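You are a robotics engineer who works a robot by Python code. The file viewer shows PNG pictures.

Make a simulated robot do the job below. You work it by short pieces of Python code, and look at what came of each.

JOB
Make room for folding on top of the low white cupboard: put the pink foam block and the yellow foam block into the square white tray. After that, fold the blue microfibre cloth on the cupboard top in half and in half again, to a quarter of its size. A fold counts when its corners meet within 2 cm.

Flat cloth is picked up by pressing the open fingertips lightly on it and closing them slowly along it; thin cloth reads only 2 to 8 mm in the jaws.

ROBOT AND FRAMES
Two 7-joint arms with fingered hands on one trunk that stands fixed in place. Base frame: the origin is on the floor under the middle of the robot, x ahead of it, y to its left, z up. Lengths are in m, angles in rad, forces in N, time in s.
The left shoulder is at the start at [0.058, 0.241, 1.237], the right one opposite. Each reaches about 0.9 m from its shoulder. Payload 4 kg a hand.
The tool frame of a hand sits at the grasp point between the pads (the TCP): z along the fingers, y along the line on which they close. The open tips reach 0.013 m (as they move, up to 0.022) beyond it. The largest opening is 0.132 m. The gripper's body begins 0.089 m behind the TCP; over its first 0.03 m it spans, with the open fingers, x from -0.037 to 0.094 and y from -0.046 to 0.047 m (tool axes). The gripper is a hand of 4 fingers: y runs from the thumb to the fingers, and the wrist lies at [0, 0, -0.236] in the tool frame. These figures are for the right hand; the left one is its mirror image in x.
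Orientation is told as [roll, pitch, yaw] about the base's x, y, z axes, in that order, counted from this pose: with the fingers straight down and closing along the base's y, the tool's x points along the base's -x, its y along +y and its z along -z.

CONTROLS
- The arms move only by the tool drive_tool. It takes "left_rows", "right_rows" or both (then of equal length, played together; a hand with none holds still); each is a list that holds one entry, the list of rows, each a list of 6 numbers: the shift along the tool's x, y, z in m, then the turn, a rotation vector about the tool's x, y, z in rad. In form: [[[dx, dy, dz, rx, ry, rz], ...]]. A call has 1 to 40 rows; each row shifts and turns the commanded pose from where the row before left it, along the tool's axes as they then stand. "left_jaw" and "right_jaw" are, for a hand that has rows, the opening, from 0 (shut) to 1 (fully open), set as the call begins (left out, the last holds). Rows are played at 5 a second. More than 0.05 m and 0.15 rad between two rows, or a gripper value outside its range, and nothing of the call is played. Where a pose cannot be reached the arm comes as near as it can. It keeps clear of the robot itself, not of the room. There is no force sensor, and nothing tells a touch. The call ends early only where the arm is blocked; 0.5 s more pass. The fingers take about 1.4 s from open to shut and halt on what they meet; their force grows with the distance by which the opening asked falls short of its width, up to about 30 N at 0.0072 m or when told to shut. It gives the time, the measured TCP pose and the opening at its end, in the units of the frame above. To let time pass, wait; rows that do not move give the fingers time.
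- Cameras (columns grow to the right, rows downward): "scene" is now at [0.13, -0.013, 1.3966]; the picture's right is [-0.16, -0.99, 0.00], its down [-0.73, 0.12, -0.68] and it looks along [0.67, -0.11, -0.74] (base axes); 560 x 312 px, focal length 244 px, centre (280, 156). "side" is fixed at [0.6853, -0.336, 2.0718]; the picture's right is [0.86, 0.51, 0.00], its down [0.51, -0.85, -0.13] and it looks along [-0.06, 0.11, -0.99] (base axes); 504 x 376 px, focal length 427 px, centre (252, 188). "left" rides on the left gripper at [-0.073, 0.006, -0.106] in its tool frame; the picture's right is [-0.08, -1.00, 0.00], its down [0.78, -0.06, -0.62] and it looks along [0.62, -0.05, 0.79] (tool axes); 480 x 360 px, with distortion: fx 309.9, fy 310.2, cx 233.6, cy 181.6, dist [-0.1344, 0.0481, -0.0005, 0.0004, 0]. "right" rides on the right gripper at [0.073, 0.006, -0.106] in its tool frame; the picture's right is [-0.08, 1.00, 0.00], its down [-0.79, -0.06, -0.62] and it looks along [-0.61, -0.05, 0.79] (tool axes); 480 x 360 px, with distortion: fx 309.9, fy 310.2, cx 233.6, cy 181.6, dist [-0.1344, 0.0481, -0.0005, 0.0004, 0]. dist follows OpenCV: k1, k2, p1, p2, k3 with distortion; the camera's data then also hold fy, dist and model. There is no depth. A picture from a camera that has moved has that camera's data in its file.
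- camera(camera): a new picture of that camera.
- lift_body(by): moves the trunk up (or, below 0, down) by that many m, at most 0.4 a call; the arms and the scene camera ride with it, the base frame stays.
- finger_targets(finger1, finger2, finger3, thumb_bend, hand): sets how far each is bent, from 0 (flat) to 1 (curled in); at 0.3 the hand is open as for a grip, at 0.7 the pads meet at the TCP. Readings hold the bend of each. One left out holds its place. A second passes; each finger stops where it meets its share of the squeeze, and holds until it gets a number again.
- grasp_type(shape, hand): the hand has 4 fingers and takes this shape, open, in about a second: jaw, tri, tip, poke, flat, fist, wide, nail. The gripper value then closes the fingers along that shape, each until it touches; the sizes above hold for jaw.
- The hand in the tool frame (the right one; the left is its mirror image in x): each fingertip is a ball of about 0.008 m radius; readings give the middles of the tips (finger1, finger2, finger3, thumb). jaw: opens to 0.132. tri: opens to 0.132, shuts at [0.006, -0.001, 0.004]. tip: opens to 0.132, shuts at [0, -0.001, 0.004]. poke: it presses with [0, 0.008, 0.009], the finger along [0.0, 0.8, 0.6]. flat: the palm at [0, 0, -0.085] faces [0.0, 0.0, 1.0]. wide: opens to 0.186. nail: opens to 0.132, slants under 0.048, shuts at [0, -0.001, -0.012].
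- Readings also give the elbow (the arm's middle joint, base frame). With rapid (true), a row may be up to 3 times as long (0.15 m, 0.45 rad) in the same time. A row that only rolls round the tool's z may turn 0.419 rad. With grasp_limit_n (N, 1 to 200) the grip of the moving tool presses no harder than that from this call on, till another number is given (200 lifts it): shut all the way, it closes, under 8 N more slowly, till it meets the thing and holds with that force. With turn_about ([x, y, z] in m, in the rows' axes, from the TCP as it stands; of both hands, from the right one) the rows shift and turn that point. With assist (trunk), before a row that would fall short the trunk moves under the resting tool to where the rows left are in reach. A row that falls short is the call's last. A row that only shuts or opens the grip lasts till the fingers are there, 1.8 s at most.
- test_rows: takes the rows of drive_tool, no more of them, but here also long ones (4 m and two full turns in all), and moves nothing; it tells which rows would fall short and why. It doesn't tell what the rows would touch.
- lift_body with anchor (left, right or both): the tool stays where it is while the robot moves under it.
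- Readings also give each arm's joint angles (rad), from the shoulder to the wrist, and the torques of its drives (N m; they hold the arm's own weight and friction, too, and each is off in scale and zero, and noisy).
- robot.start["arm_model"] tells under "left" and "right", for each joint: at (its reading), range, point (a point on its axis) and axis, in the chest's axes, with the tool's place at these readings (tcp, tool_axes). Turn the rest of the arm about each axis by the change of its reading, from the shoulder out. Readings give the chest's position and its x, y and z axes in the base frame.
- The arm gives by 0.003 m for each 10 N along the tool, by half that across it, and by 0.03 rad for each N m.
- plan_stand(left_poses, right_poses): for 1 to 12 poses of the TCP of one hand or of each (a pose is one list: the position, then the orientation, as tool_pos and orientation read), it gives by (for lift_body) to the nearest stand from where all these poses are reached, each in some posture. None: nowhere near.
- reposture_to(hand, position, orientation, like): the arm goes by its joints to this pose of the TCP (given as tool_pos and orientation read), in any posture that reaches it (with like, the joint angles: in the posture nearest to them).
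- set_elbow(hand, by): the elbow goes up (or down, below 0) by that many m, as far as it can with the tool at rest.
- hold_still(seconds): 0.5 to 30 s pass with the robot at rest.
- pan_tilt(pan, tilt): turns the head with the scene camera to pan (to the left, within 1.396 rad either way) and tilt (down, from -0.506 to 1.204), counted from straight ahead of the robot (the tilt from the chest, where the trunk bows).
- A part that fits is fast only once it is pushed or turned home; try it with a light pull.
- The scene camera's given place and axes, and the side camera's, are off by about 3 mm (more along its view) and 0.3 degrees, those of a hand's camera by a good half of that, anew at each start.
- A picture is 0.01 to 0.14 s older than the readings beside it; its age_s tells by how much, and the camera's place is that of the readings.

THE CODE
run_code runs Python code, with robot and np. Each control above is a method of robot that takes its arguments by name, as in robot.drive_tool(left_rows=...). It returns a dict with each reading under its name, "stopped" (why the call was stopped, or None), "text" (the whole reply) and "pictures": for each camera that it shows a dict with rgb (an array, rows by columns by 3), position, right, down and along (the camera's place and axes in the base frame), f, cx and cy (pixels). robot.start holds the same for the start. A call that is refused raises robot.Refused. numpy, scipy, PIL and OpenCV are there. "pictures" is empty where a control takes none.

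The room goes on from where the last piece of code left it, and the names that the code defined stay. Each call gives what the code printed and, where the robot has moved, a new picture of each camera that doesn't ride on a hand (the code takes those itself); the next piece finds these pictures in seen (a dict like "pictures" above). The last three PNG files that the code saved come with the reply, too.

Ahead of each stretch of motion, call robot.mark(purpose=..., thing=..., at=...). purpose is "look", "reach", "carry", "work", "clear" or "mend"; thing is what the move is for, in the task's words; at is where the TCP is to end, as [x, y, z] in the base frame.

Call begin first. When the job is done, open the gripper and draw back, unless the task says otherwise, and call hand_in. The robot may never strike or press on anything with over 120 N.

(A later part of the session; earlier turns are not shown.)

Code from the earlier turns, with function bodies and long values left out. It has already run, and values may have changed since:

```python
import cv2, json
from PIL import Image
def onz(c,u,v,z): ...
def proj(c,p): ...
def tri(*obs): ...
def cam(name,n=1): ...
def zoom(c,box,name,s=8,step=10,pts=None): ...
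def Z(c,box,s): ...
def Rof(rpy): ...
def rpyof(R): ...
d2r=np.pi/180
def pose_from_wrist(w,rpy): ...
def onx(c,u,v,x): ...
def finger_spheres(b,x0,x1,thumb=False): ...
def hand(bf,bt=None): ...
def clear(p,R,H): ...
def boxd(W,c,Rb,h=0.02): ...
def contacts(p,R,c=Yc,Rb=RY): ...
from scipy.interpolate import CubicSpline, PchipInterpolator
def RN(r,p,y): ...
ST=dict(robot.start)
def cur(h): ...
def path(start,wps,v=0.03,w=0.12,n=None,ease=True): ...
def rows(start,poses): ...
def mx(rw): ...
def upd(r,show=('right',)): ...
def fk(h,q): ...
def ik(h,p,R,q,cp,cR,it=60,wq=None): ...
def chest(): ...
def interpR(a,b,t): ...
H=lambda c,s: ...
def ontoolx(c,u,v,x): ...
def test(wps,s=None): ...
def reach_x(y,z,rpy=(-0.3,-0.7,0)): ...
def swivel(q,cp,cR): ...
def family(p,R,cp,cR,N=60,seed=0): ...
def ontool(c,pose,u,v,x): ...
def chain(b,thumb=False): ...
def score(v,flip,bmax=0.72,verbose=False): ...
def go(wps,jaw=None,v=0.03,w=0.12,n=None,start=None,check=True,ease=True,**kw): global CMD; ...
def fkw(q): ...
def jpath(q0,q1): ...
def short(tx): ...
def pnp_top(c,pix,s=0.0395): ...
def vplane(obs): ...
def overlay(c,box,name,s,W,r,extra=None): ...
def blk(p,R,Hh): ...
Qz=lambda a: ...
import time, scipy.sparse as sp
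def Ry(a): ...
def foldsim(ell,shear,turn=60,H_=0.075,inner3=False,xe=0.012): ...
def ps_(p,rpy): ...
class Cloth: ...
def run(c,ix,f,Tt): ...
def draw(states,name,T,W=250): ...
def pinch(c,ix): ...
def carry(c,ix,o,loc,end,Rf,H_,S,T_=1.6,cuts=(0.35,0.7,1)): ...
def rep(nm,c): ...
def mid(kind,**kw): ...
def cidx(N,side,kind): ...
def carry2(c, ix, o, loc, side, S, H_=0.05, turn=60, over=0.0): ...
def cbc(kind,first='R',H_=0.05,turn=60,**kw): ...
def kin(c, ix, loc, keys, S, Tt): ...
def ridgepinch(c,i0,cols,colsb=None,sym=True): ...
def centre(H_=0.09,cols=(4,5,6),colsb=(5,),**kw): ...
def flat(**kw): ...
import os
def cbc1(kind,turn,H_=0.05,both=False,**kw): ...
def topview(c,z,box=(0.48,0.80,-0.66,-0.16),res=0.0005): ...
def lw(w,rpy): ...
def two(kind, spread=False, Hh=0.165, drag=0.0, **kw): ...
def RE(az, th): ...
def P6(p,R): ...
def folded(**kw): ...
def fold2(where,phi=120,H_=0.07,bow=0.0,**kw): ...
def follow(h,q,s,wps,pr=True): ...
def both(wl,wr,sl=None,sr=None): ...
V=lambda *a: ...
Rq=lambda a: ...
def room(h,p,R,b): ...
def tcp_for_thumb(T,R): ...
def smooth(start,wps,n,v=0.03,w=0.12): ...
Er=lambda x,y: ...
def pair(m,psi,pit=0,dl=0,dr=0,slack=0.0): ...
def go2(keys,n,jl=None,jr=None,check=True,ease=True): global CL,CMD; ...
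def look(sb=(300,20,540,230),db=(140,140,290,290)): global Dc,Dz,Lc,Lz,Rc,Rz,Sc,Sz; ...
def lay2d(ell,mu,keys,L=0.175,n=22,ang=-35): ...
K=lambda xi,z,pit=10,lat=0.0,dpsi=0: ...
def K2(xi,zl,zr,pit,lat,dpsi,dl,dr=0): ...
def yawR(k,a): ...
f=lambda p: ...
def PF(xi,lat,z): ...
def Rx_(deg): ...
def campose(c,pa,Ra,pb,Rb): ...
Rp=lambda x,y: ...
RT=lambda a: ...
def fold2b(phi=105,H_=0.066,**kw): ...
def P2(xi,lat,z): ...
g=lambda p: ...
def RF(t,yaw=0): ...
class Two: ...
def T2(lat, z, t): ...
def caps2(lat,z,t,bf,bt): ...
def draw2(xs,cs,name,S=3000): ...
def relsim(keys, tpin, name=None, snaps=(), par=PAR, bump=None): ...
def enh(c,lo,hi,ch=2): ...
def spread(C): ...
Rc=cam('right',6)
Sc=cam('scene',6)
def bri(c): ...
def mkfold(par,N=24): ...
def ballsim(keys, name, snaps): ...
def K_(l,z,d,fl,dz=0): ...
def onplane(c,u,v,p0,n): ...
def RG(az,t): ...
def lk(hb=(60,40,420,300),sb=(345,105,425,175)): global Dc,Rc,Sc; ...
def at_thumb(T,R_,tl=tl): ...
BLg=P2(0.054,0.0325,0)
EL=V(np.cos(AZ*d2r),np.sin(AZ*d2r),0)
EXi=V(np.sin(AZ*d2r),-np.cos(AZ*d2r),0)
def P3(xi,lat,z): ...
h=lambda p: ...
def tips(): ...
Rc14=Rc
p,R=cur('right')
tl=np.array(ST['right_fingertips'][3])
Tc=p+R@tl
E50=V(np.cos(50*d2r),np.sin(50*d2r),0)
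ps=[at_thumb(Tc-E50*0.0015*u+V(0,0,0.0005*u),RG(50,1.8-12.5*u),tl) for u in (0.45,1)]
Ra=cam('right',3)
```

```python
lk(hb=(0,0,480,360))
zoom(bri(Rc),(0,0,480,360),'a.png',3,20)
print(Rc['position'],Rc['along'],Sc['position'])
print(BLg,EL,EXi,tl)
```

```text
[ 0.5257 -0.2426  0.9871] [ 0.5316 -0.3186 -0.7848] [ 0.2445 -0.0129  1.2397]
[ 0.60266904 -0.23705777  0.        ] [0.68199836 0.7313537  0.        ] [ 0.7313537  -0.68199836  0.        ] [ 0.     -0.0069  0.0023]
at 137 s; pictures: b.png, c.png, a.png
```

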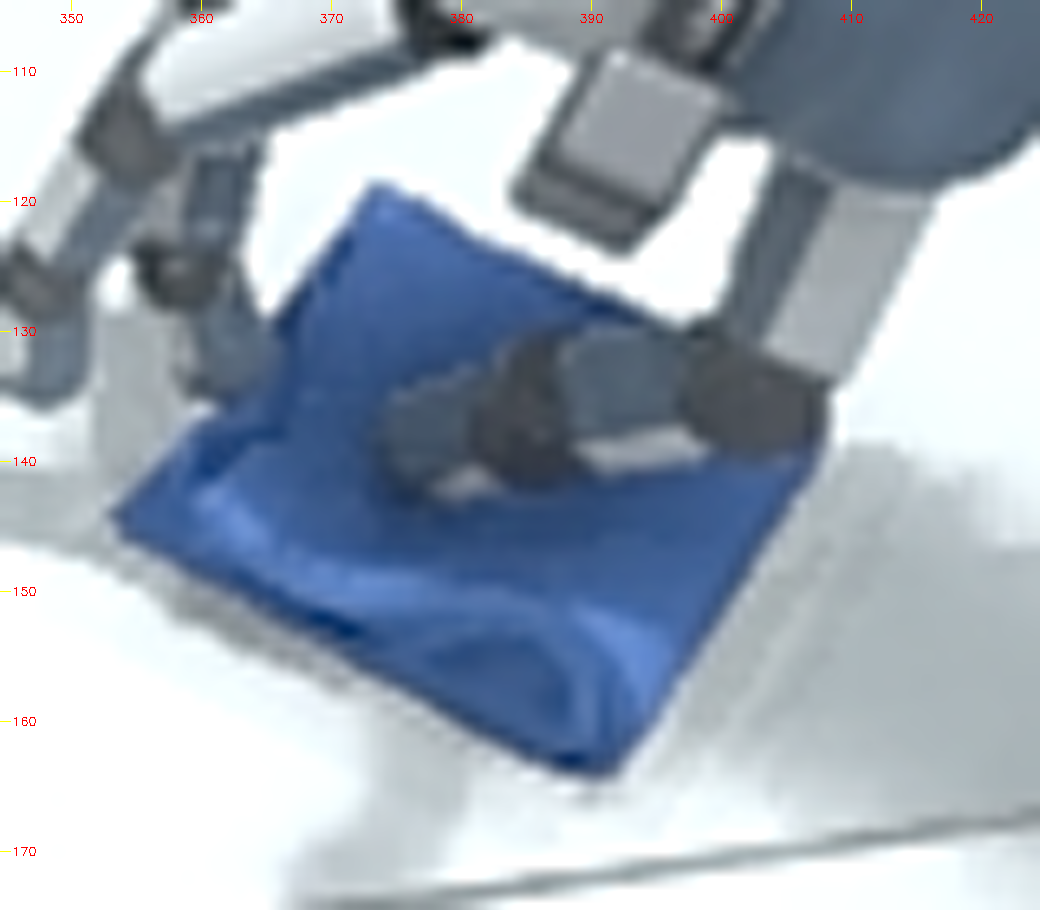

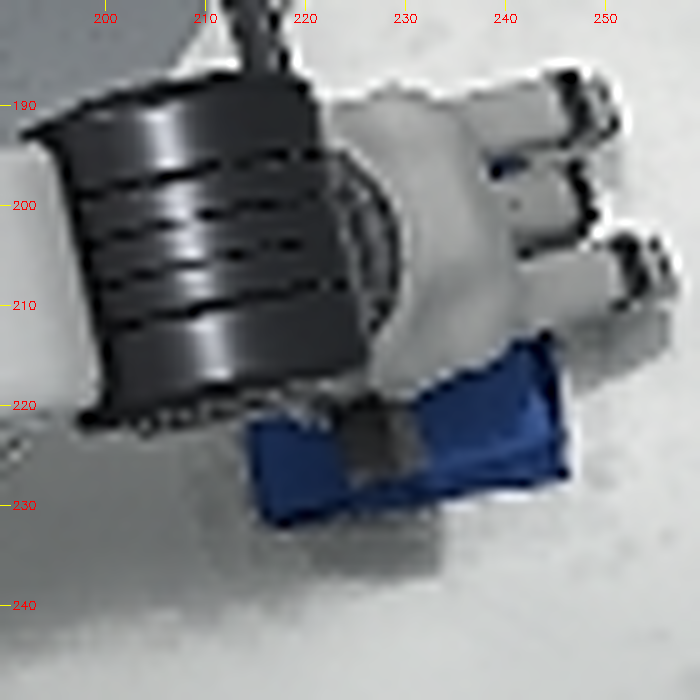

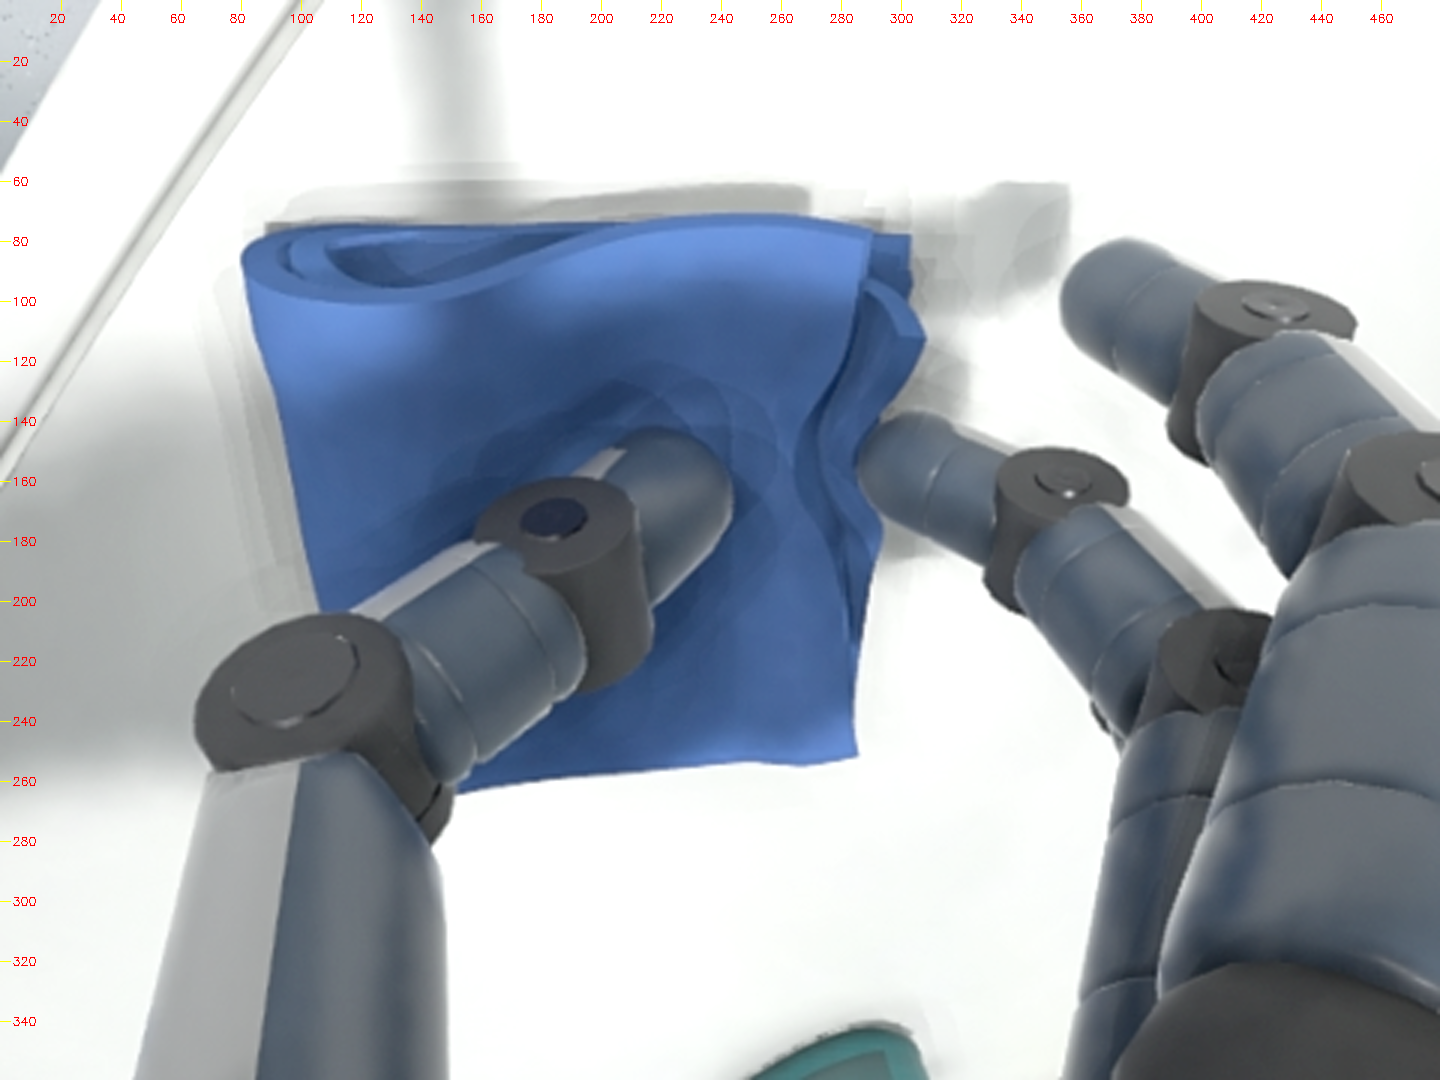

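```python
robot.mark(purpose='mend',thing='blue microfibre cloth',at=[float(a) for a in cur('right')[0]])
r=upd(robot.finger_targets(finger1=0.42,finger2=0.64,finger3=0.42,thumb_bend=0.72,hand='right'))
print(tips())
lk(hb=(60,40,420,300))
```

```text
t 138.3 stopped None
right [0.5921, -0.2789, 0.8822] [ 10.4   0.3 -39.9] gap 0.0495 bend [0.42, 0.63, 0.42, 0.72] 
  q [2.587, 0.93, 0.787, 1.906, -1.244, -1.07, -0.112] elbow [0.3263, -0.5045, 1.2019] 
  tq [12.81, -4.28, 5.93, -2.55, 0.09, 0.19, -0.07]
[(-0.0054, 0.0153, 0.8861), (0.0194, -0.0183, 0.8799), (0.0411, 0.0159, 0.8858), (0.0211, -0.0442, 0.8787)]
at 138 s; pictures: scene, side, a.png, b.png, c.png
```

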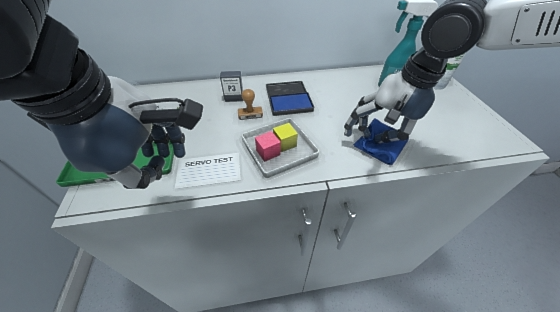

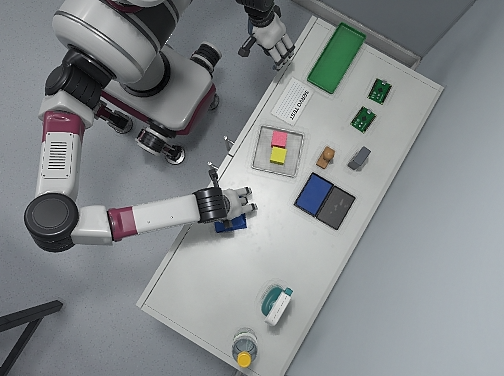

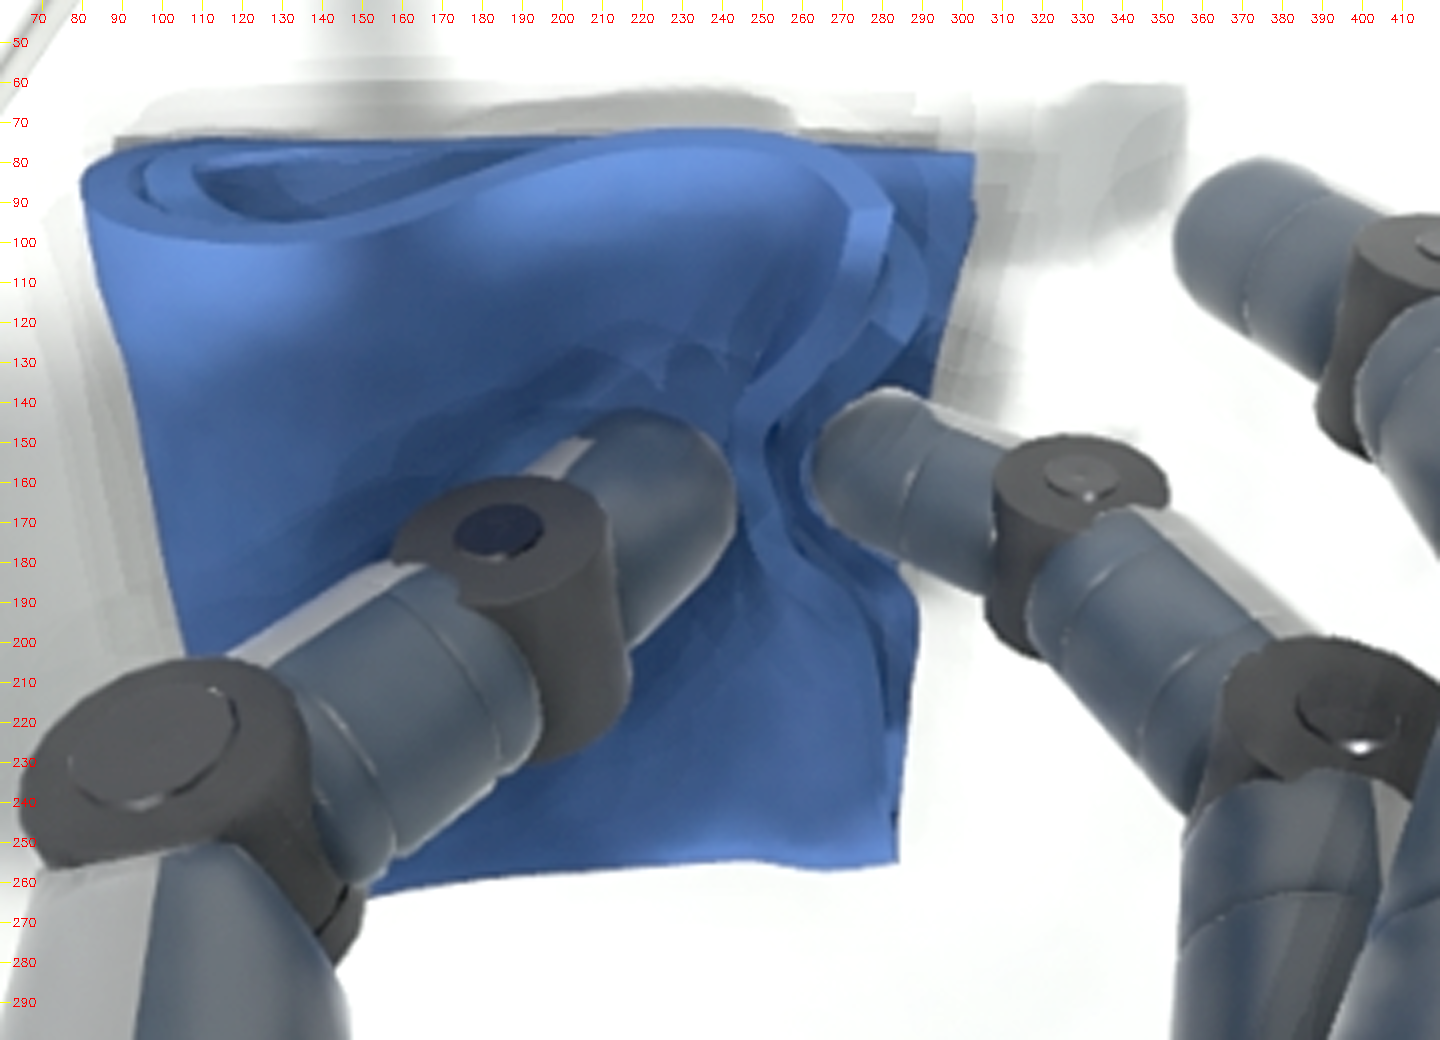

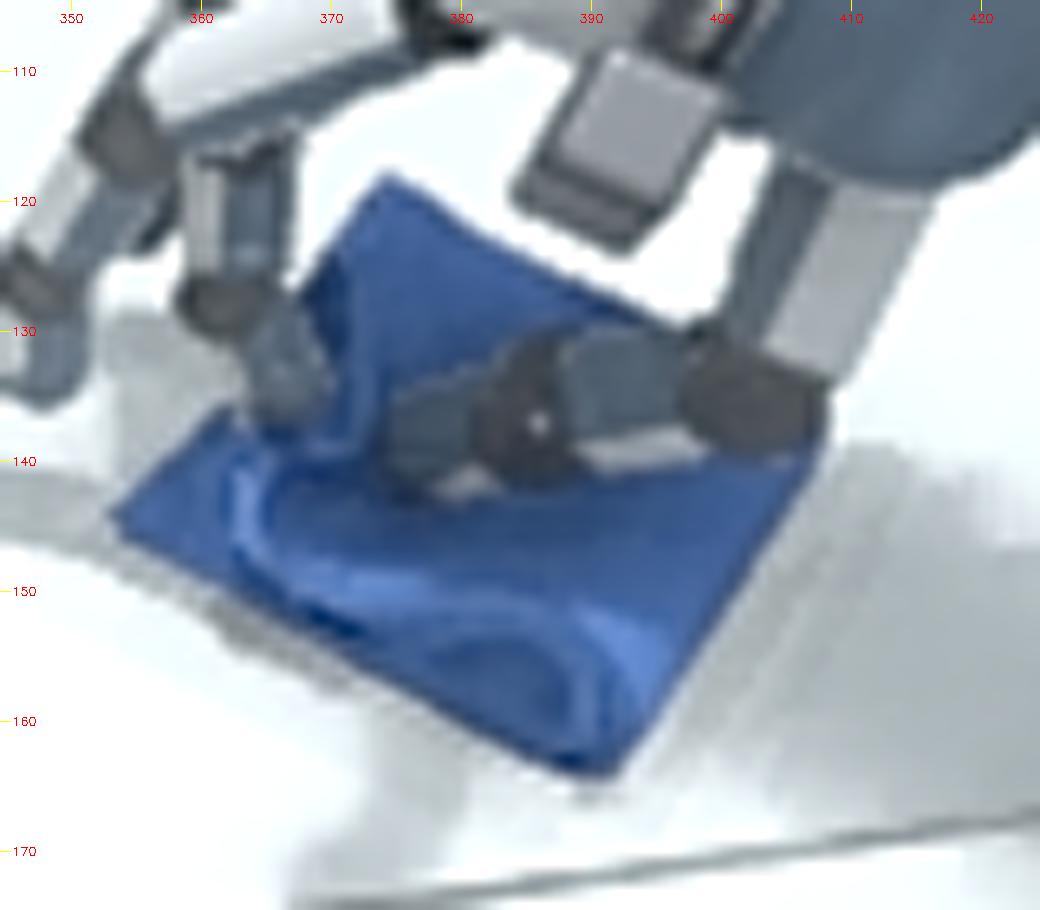

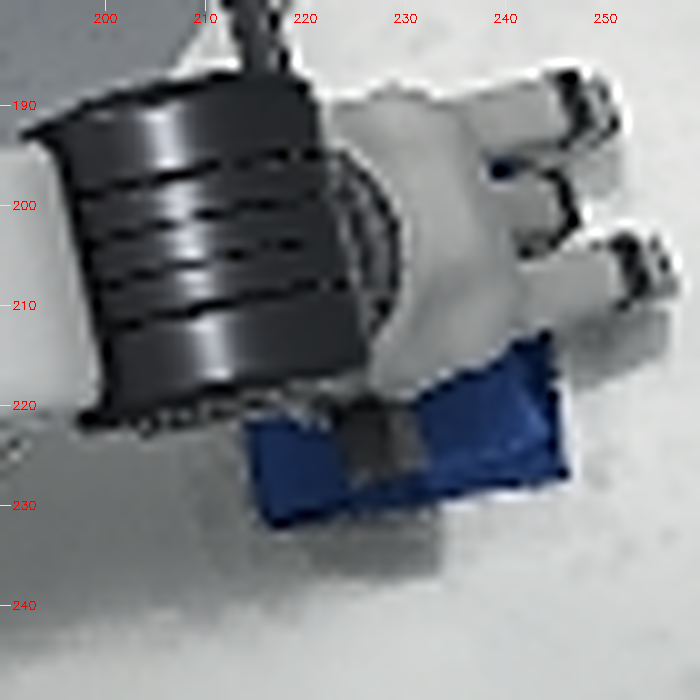

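```python
r=upd(robot.finger_targets(finger1=0.42,finger2=0.73,finger3=0.42,thumb_bend=0.72,hand='right'))
print(tips(),ST['right_fingertips'])
lk(hb=(60,40,420,300))
```

```text
t 139.5 stopped None
right [0.5921, -0.2789, 0.8823] [ 10.4   0.3 -39.9] gap 0.0517 bend [0.42, 0.68, 0.42, 0.7] 
  q [2.588, 0.93, 0.787, 1.906, -1.244, -1.07, -0.112] elbow [0.324, -0.504, 1.2056] 
  tq [12.67, -4.48, 5.83, -2.56, 0.11, 0.15, -0.1]
[(-0.0054, 0.0153, 0.8862), (0.0205, -0.025, 0.8799), (0.0411, 0.0159, 0.8859), (0.0215, -0.0449, 0.8785)] [[0.0233, 0.0542, 0.0062], [-0.0004, 0.0122, 0.0047], [-0.0232, 0.0523, 0.0058], [-0.0003, -0.0077, 0.0024]]
at 140 s; pictures: scene, side, a.png, b.png, c.png
```

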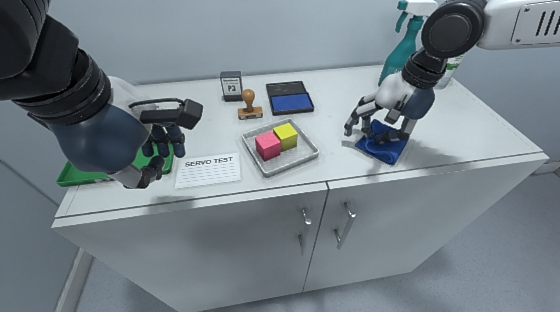

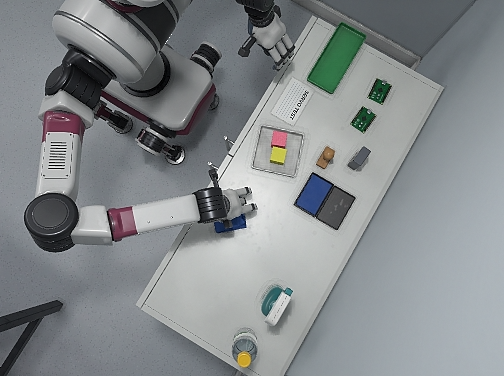

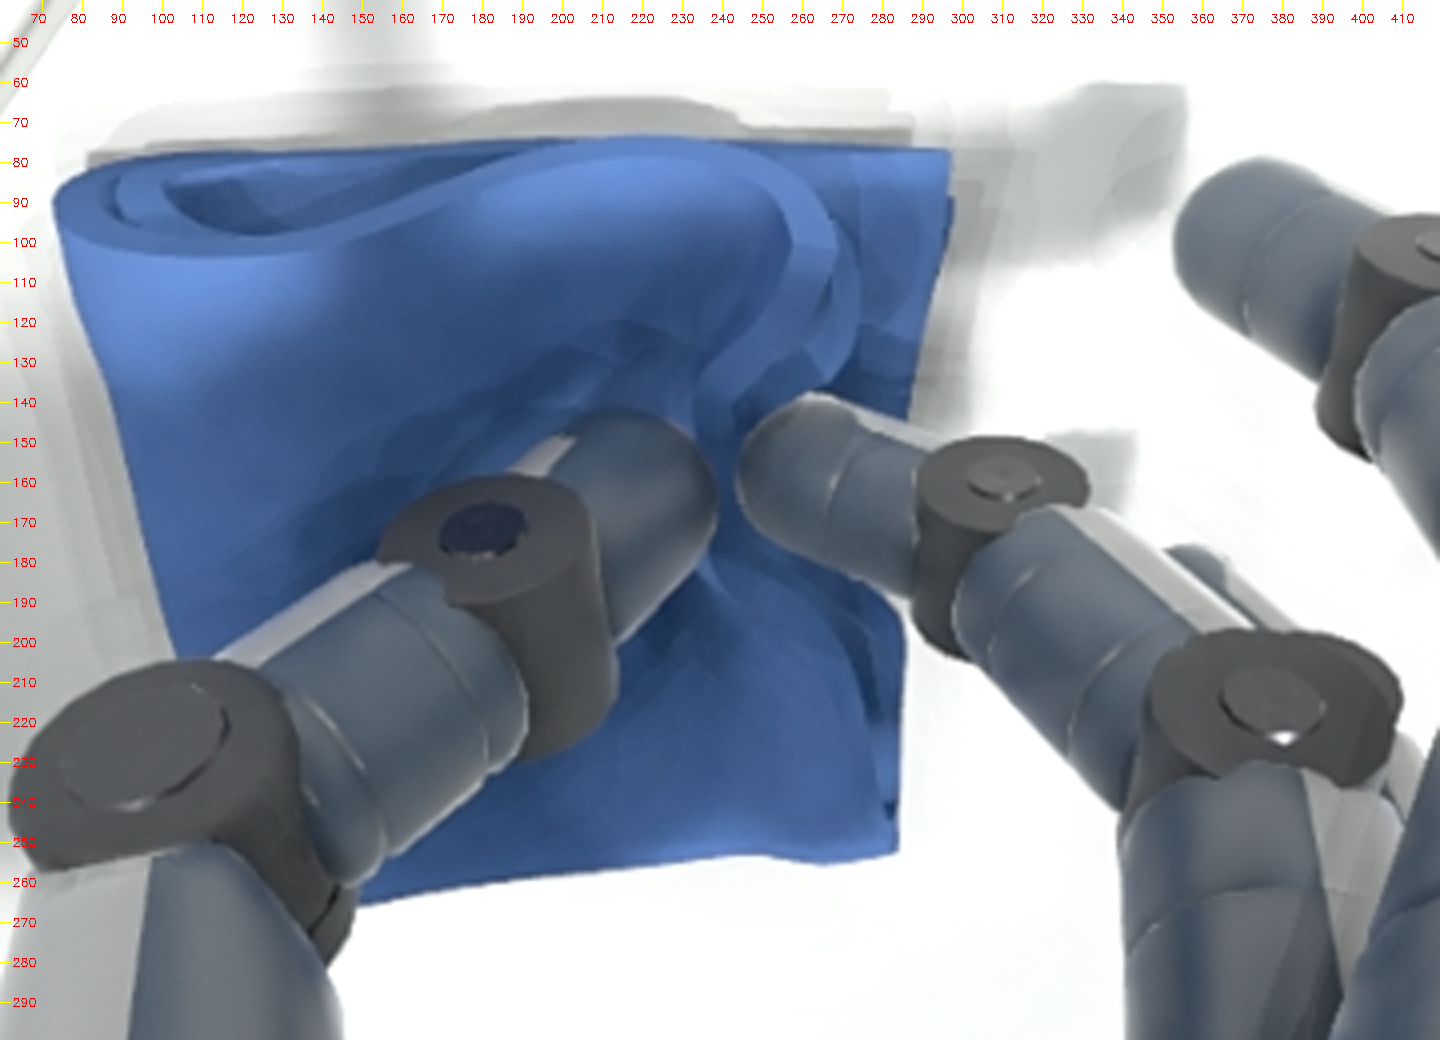

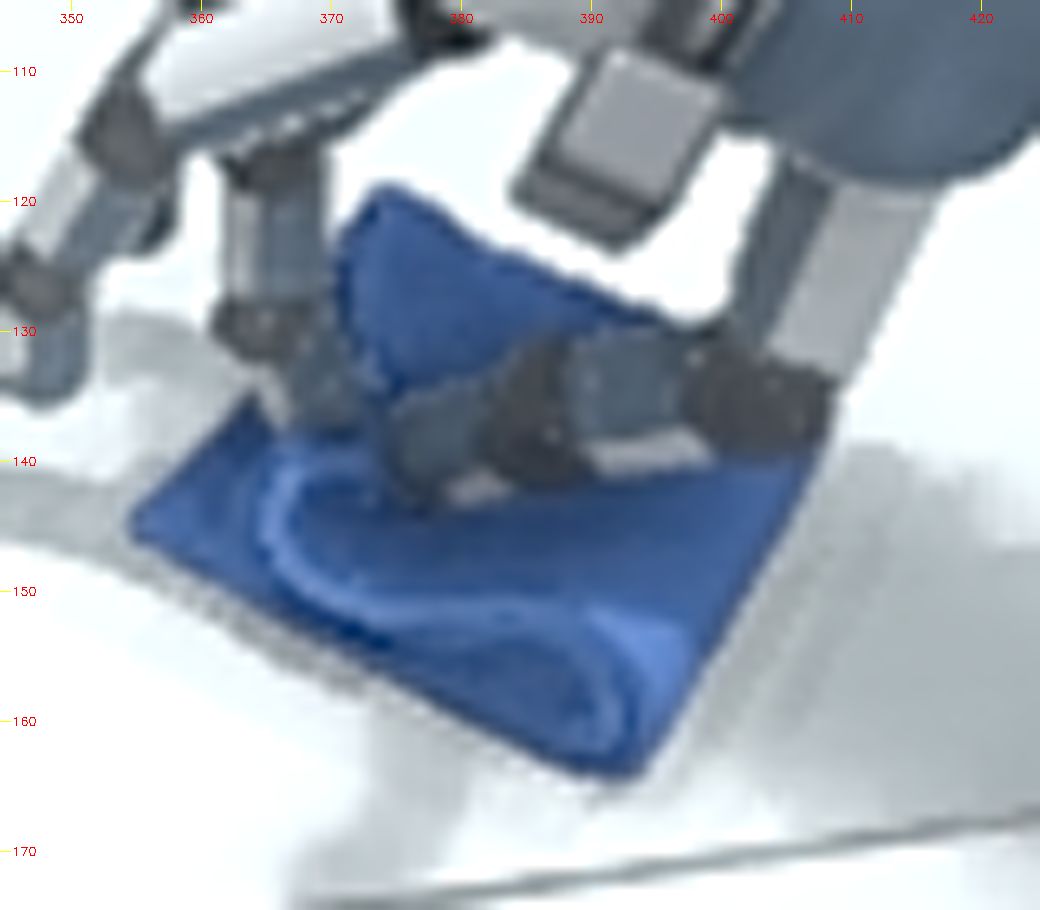

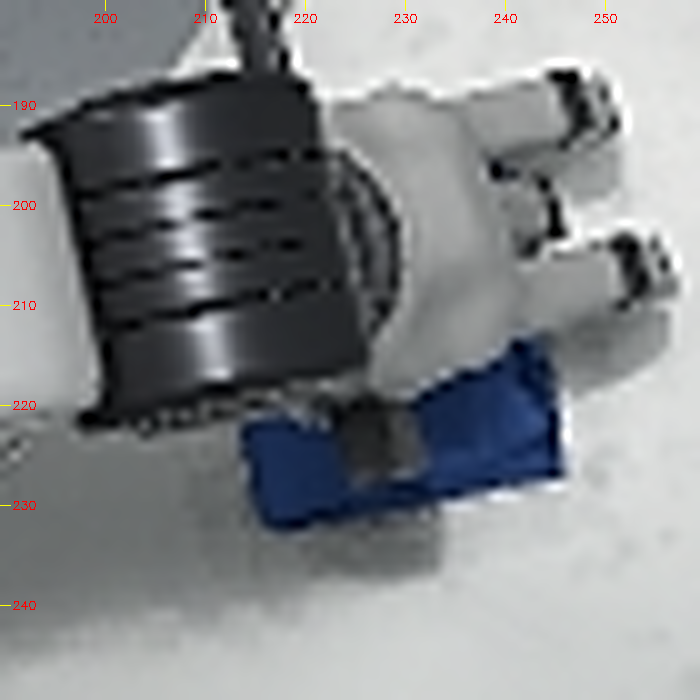

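```python
import linecache
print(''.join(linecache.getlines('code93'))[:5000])
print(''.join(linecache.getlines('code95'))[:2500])
import shutil;print(shutil.which('gcc'),shutil.which('cc'),os.cpu_count())
try:
    import numba;print('numba',numba.__version__)
except Exception as e: print(e)
```

```text
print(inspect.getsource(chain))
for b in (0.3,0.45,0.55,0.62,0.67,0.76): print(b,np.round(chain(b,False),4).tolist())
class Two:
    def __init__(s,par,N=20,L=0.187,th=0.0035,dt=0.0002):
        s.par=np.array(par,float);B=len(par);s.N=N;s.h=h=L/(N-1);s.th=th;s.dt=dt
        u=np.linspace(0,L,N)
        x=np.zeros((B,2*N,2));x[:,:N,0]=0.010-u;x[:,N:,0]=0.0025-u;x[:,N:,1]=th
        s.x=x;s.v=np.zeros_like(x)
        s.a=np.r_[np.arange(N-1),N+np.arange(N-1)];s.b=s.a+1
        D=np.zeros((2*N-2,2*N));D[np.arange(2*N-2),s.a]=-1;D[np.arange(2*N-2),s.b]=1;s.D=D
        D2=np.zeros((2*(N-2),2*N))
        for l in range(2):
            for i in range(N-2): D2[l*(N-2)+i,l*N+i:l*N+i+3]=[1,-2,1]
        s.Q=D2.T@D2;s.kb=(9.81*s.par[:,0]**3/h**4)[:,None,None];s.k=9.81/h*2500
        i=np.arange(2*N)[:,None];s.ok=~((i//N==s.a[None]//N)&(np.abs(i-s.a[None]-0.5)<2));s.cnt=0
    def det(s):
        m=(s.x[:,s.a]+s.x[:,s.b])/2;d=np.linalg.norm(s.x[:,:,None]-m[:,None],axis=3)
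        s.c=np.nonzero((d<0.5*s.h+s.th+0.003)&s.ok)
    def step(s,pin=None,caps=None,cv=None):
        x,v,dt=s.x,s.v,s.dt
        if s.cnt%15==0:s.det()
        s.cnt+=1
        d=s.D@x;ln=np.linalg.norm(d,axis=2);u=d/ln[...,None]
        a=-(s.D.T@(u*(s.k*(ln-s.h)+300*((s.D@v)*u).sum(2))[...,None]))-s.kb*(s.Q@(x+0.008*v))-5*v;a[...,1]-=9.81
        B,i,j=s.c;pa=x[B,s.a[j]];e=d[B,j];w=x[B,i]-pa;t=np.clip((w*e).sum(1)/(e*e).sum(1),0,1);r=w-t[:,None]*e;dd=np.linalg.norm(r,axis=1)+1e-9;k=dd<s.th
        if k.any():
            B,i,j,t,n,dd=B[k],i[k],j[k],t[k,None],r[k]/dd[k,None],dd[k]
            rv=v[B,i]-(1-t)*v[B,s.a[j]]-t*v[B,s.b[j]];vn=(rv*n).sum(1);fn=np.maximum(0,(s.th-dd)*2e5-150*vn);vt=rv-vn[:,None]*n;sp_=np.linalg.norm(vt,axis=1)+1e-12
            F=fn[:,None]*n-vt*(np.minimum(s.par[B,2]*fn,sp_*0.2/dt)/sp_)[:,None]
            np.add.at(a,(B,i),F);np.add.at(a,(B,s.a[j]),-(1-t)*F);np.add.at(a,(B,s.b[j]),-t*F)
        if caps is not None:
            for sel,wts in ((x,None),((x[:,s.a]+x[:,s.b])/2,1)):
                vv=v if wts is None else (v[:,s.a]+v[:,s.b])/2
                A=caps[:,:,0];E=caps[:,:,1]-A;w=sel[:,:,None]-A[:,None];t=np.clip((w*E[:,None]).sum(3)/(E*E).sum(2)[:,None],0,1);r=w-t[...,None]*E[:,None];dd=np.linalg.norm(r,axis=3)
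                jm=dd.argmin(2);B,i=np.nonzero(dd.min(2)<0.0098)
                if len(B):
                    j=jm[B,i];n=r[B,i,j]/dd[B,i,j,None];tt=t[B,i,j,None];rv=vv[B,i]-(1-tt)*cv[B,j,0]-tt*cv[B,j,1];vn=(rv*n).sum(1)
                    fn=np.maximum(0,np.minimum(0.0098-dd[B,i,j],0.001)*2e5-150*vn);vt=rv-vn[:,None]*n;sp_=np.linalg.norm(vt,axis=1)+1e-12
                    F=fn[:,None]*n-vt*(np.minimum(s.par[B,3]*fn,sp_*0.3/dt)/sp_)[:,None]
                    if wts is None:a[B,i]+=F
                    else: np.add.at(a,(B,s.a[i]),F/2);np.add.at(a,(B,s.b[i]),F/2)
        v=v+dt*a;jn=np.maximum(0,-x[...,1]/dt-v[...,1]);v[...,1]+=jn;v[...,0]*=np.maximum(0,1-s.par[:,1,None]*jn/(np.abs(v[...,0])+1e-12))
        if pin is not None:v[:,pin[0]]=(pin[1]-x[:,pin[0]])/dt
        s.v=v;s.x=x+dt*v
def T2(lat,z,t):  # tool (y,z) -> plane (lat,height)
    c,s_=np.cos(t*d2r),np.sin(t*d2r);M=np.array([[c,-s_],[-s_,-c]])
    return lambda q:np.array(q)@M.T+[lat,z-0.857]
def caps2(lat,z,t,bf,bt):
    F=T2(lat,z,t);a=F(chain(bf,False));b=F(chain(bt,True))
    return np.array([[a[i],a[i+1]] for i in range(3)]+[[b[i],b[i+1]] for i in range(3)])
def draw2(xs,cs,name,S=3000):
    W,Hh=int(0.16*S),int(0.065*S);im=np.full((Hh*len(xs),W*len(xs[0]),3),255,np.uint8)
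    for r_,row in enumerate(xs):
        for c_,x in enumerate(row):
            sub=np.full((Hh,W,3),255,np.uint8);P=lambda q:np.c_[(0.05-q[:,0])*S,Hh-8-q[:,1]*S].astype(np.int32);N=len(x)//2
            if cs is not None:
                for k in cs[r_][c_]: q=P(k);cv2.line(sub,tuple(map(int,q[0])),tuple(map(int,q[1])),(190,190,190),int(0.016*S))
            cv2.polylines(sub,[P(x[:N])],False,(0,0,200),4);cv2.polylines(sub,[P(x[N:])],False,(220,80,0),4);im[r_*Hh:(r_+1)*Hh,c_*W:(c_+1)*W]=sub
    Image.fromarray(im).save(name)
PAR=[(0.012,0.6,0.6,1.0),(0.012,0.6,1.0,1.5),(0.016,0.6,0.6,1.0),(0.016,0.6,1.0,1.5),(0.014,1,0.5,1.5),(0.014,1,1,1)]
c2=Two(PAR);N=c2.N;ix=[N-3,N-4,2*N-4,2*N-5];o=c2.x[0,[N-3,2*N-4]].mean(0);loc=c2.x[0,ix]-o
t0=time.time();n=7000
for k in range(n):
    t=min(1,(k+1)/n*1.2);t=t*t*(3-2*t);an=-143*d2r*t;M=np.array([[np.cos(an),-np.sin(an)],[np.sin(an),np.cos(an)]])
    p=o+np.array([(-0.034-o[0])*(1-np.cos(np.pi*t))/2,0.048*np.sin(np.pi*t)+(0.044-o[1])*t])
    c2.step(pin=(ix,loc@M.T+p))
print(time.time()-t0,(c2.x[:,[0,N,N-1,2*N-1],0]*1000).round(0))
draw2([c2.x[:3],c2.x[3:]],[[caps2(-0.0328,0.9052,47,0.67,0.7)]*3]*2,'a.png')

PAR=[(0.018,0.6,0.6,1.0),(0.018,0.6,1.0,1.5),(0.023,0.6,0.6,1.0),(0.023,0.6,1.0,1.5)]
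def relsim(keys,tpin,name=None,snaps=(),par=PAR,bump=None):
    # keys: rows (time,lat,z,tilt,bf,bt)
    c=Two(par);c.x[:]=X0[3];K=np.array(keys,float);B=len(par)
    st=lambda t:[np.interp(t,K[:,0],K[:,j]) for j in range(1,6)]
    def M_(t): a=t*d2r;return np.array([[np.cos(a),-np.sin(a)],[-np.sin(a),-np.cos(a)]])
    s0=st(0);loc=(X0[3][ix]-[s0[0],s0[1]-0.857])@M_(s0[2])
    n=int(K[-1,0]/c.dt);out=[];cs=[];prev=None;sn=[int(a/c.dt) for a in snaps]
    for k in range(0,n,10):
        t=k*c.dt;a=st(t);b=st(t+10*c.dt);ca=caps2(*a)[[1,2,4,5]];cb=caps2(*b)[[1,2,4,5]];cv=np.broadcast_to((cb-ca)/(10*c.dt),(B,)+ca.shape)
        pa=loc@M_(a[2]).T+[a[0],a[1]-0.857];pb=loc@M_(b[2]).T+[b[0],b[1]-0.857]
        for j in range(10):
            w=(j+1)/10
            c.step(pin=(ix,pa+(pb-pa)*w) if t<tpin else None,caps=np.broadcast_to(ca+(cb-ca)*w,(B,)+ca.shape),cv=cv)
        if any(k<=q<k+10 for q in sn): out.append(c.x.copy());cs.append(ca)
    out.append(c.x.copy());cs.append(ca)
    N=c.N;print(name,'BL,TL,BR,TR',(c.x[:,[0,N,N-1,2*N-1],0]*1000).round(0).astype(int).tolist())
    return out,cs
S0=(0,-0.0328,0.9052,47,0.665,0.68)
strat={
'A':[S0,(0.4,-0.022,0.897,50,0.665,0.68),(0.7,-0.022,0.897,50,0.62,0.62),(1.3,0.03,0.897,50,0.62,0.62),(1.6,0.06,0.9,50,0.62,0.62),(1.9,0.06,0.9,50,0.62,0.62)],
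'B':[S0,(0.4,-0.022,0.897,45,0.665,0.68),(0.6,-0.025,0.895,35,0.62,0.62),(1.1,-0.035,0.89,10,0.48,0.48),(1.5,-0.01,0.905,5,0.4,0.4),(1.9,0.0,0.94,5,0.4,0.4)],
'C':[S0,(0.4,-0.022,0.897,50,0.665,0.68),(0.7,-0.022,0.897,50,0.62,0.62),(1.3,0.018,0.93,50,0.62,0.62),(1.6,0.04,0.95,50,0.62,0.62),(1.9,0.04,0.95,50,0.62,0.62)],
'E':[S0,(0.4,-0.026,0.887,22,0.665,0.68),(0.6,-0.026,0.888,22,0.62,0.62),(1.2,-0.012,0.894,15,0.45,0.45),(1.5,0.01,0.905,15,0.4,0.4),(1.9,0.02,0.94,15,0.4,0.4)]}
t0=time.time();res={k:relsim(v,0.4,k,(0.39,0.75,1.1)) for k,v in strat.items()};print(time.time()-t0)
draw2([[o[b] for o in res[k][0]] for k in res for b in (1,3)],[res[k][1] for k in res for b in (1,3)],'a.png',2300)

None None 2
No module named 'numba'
at 140 s; pictures: none, as the robot has not moved
```

```python
par=[(0.021,0.4,0.8,1.3),(0.021,0.4,1.3,1.3),(0.024,0.4,0.8,1.3),(0.024,0.4,1.3,1.3)]
NN=24
def mkstate():
    c=Two(par,N=NN,th=0.004,dt=0.00015);L=0.187;u=np.linspace(0,L,NN)
    ac=-0.0805;r=0.0105
    P=[[0.01,0.002],[ac,0.002]]+[[ac-r*np.sin(a),0.002+r-r*np.cos(a)] for a in np.linspace(0,np.pi,30)[1:]]
    for w in np.linspace(0,1,25)[1:]: P.append([ac+0.035*w,0.0105+(0.002+2*r-0.0105)*(1+np.cos(np.pi*w))/2])
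    x0=ac+0.035
    for a in np.linspace(0,np.pi/2,20)[1:]: P.append([x0+0.011*np.sin(a),0.0215-0.011*np.cos(a)])
    P.append([x0+0.011,0.07]);P=np.array(P);t=np.gradient(P,axis=0);t/=np.linalg.norm(t,axis=1)[:,None];nn=np.c_[t[:,1],-t[:,0]]
    for l,(sg,s0) in enumerate(((-1,0.014),(1,0.0165))):
        Q=P+sg*0.002*nn;s_=np.r_[0,np.cumsum(np.linalg.norm(np.diff(Q,axis=0),axis=1))]
        c.x[:,l*NN:(l+1)*NN]=np.c_[np.interp(u+s0,s_,Q[:,0]),np.interp(u+s0,s_,Q[:,1])]
    return c
def Mt(t): a=t*d2r;return np.array([[np.cos(a),np.sin(a)],[-np.sin(a),np.cos(a)]])
def play(c,keys,ixs,snaps=None):
    K=np.array(keys,float);f_=PchipInterpolator(K[:,0],K[:,1:]);s0=K[0,1:]
    loc=(c.x[:,ixs]-[s0[0],s0[1]-0.857])@Mt(s0[2]);n=int(K[-1,0]/c.dt);S=f_(np.arange(1,n+1)*c.dt);ks={int(t/c.dt)-1 for t in K[1:,0]}
    for k in range(n):
        a=S[k];c.step(pin=(ixs,loc@Mt(a[2]).T+[a[0],a[1]-0.857]))
        if snaps is not None and k in ks: snaps.append(c.x.copy())
def draw3(xs,name,S=1500):
    W,Hh=int(0.22*S),int(0.15*S);im=np.full((Hh*len(xs),W*len(xs[0]),3),255,np.uint8)
    for r_,row in enumerate(xs):
        for c_,x in enumerate(row):
            sub=np.full((Hh,W,3),255,np.uint8);P=lambda q:np.c_[(0.04-q[:,0])*S,Hh-8-q[:,1]*S].astype(np.int32);N=len(x)//2
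            cv2.polylines(sub,[P(x[:N])],False,(0,0,200),2);cv2.polylines(sub,[P(x[N:])],False,(220,80,0),2)
            cv2.putText(sub,'BL %.0f TL-BL %.1f'%(x[0,0]*1000,(x[N,0]-x[0,0])*1000),(5,15),0,0.45,(0,0,0),1);im[r_*Hh:(r_+1)*Hh,c_*W:(c_+1)*W]=sub
    Image.fromarray(im).save(name)
c=mkstate();print((c.x[0,[0,NN,NN-1,NN-2,NN-3,2*NN-1,2*NN-2,2*NN-3,2*NN-4]]*1000).round(1))
IX=[NN-1,NN-2,2*NN-2,2*NN-3]
K0=(0,-0.0345,0.8795,0)
t0=time.time();play(c,[K0,(0.25,)+K0[1:]],IX);XS=c.x.copy();print(time.time()-t0)
def trial(keys):
    c=Two(par,N=NN,th=0.004,dt=0.00015);c.x[:]=XS;sn=[XS.copy()];play(c,keys,IX,sn)
    for k in range(3000): c.step()
    sn.append(c.x.copy());x=c.x
    print('TL-BL',((x[:,NN,0]-x[:,0,0])*1000).round(1),'TR-BR',((x[:,-1,0]-x[:,NN-1,0])*1000).round(1),'BL',(x[:,0,0]*1000).round(1),'BR',(x[:,NN-1,0]*1000).round(1))
    return sn
A=trial([K0,(0.5,-0.055,0.92,25),(0.9,-0.07,0.94,60),(1.3,-0.045,0.912,45),(1.8,-0.028,0.881,0)])
print(time.time()-t0)
draw3([[s[b] for s in A] for b in range(4)],'a.png')
```

```text
[[ -4.    0. ]
 [ -6.5   4. ]
 [-36.5  41. ]
 [-36.5  32.9]
 [-36.5  24.7]
 [-32.5  49.8]
 [-32.5  41.7]
 [-32.5  33.5]
 [-32.5  25.4]]
1.4395923614501953
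TL-BL [1.2 0.4 2.1 1.7] TR-BR [15.8 15.6 15.8 15.6] BL [-4. -4. -4. -4.] BR [-14.4 -14.1 -20.  -19.9]
11.77596116065979
at 140 s; pictures: a.png
```

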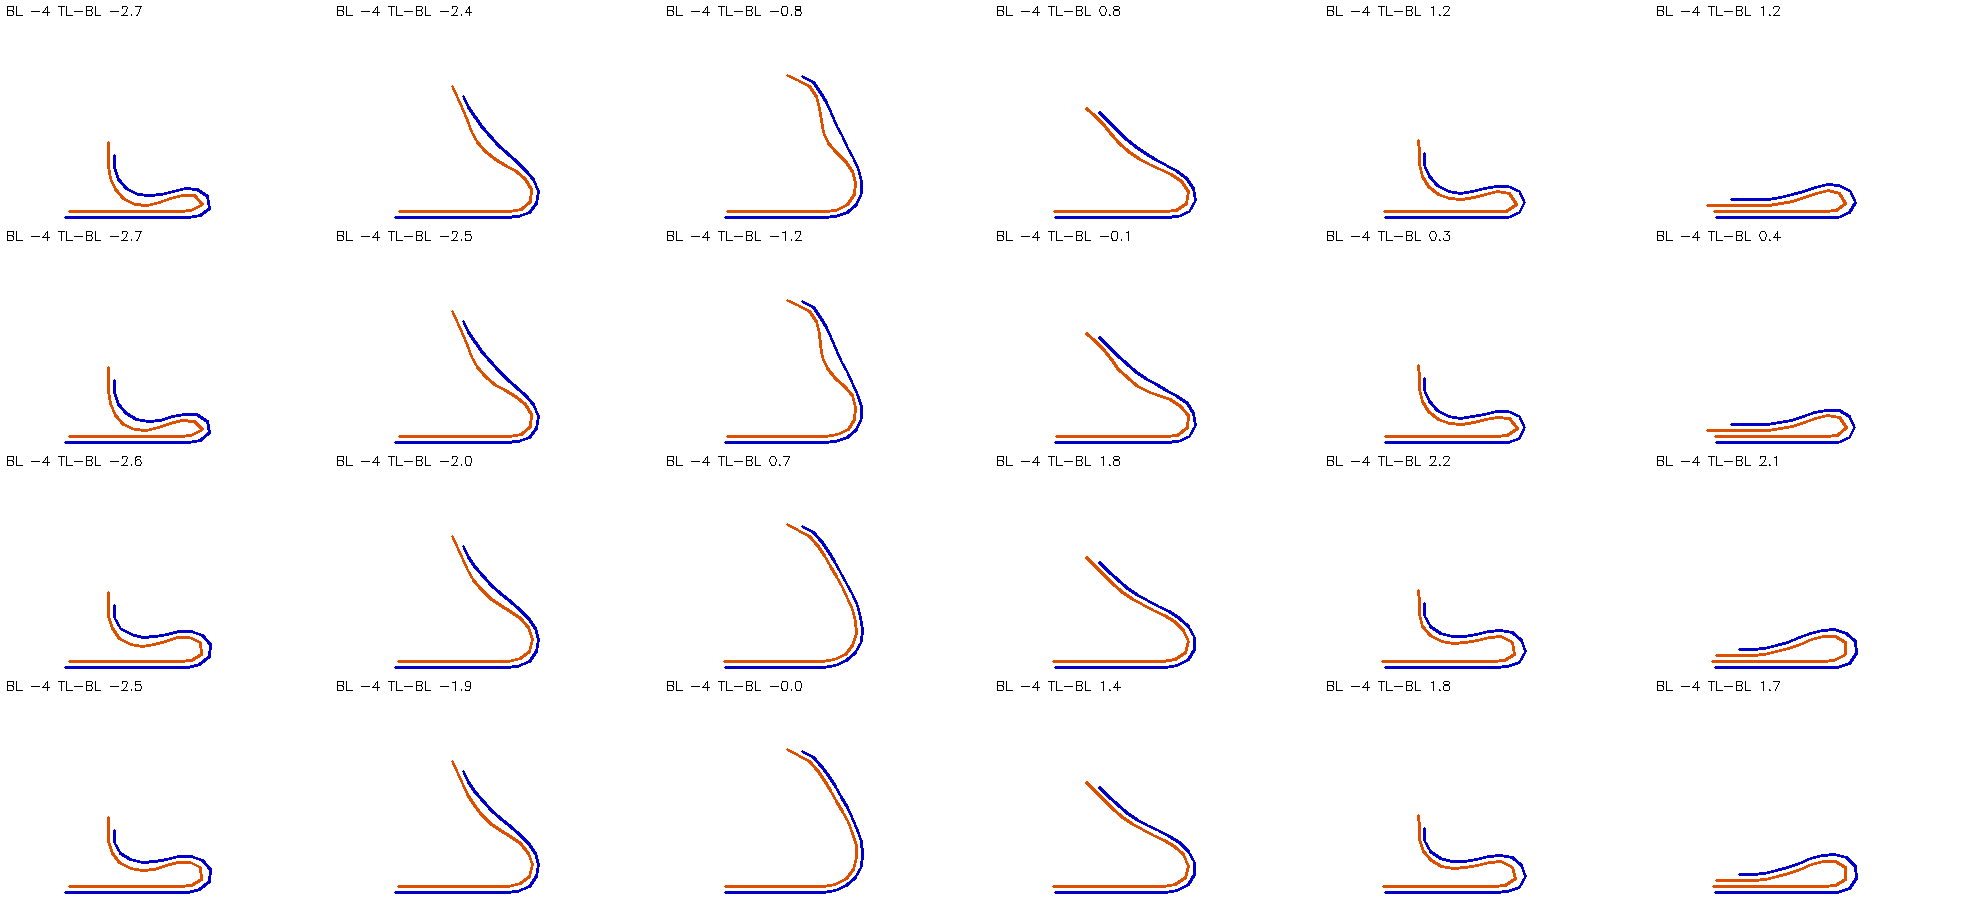

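```python
for b in (0.42,0.55,0.62,0.68): print(b,np.round(chain(b,False),4).tolist(),np.round(chain(b+0.02,True),4).tolist())
t0=time.time()
B0=trial([K0,(0.4,-0.032,0.895,5),(0.8,-0.028,0.881,0)])
B1=trial([K0,(0.5,-0.055,0.92,25),(0.9,-0.07,0.94,60),(1.3,-0.04,0.905,55),(1.6,-0.024,0.892,50)])
B2=trial([K0,(0.5,-0.055,0.92,25),(0.9,-0.07,0.94,60),(1.3,-0.04,0.905,50),(1.6,-0.025,0.884,25)])
print(time.time()-t0)
draw3([[s[b] for s in A_] for A_ in (B1,B2) for b in (1,3)],'a.png')
```

```text
0.42 [[0.031, -0.088], [0.0593, -0.049], [0.0623, -0.0143], [0.054, 0.005]] [[-0.0325, -0.088], [-0.0611, -0.0493], [-0.0621, -0.0142], [-0.0522, 0.005]]
0.55 [[0.031, -0.088], [0.0565, -0.0482], [0.0482, -0.0128], [0.0326, 0.005]] [[-0.0325, -0.088], [-0.057, -0.0478], [-0.0472, -0.0125], [-0.0309, 0.005]]
0.62 [[0.031, -0.088], [0.0526, -0.0464], [0.0392, -0.0118], [0.0212, 0.005]] [[-0.0325, -0.088], [-0.0527, -0.0458], [-0.0379, -0.0116], [-0.0194, 0.005]]
0.68 [[0.031, -0.088], [0.0484, -0.0446], [0.0308, -0.0112], [0.0113, 0.005]] [[-0.0325, -0.088], [-0.0485, -0.044], [-0.0295, -0.011], [-0.0095, 0.005]]
TL-BL [-2.5 -2.5 -2.2 -2.1] TR-BR [18.  17.9 17.5 17.2] BL [-4.  -4.1 -4.  -4. ] BR [-15.7 -15.4 -20.2 -19.9]
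TL-BL [1.4 0.5 2.2 1.9] TR-BR [13.1 14.  12.4 12.5] BL [-4. -4. -4. -4.] BR [ -6.6  -7.1 -10.3 -10.4]
TL-BL [1.3 0.4 2.  1.7] TR-BR [14.1 14.5 14.1 14. ] BL [-4.1 -4.  -4.  -4. ] BR [-10.1 -10.8 -13.7 -13.6]
29.085328578948975
at 140 s; pictures: a.png
```

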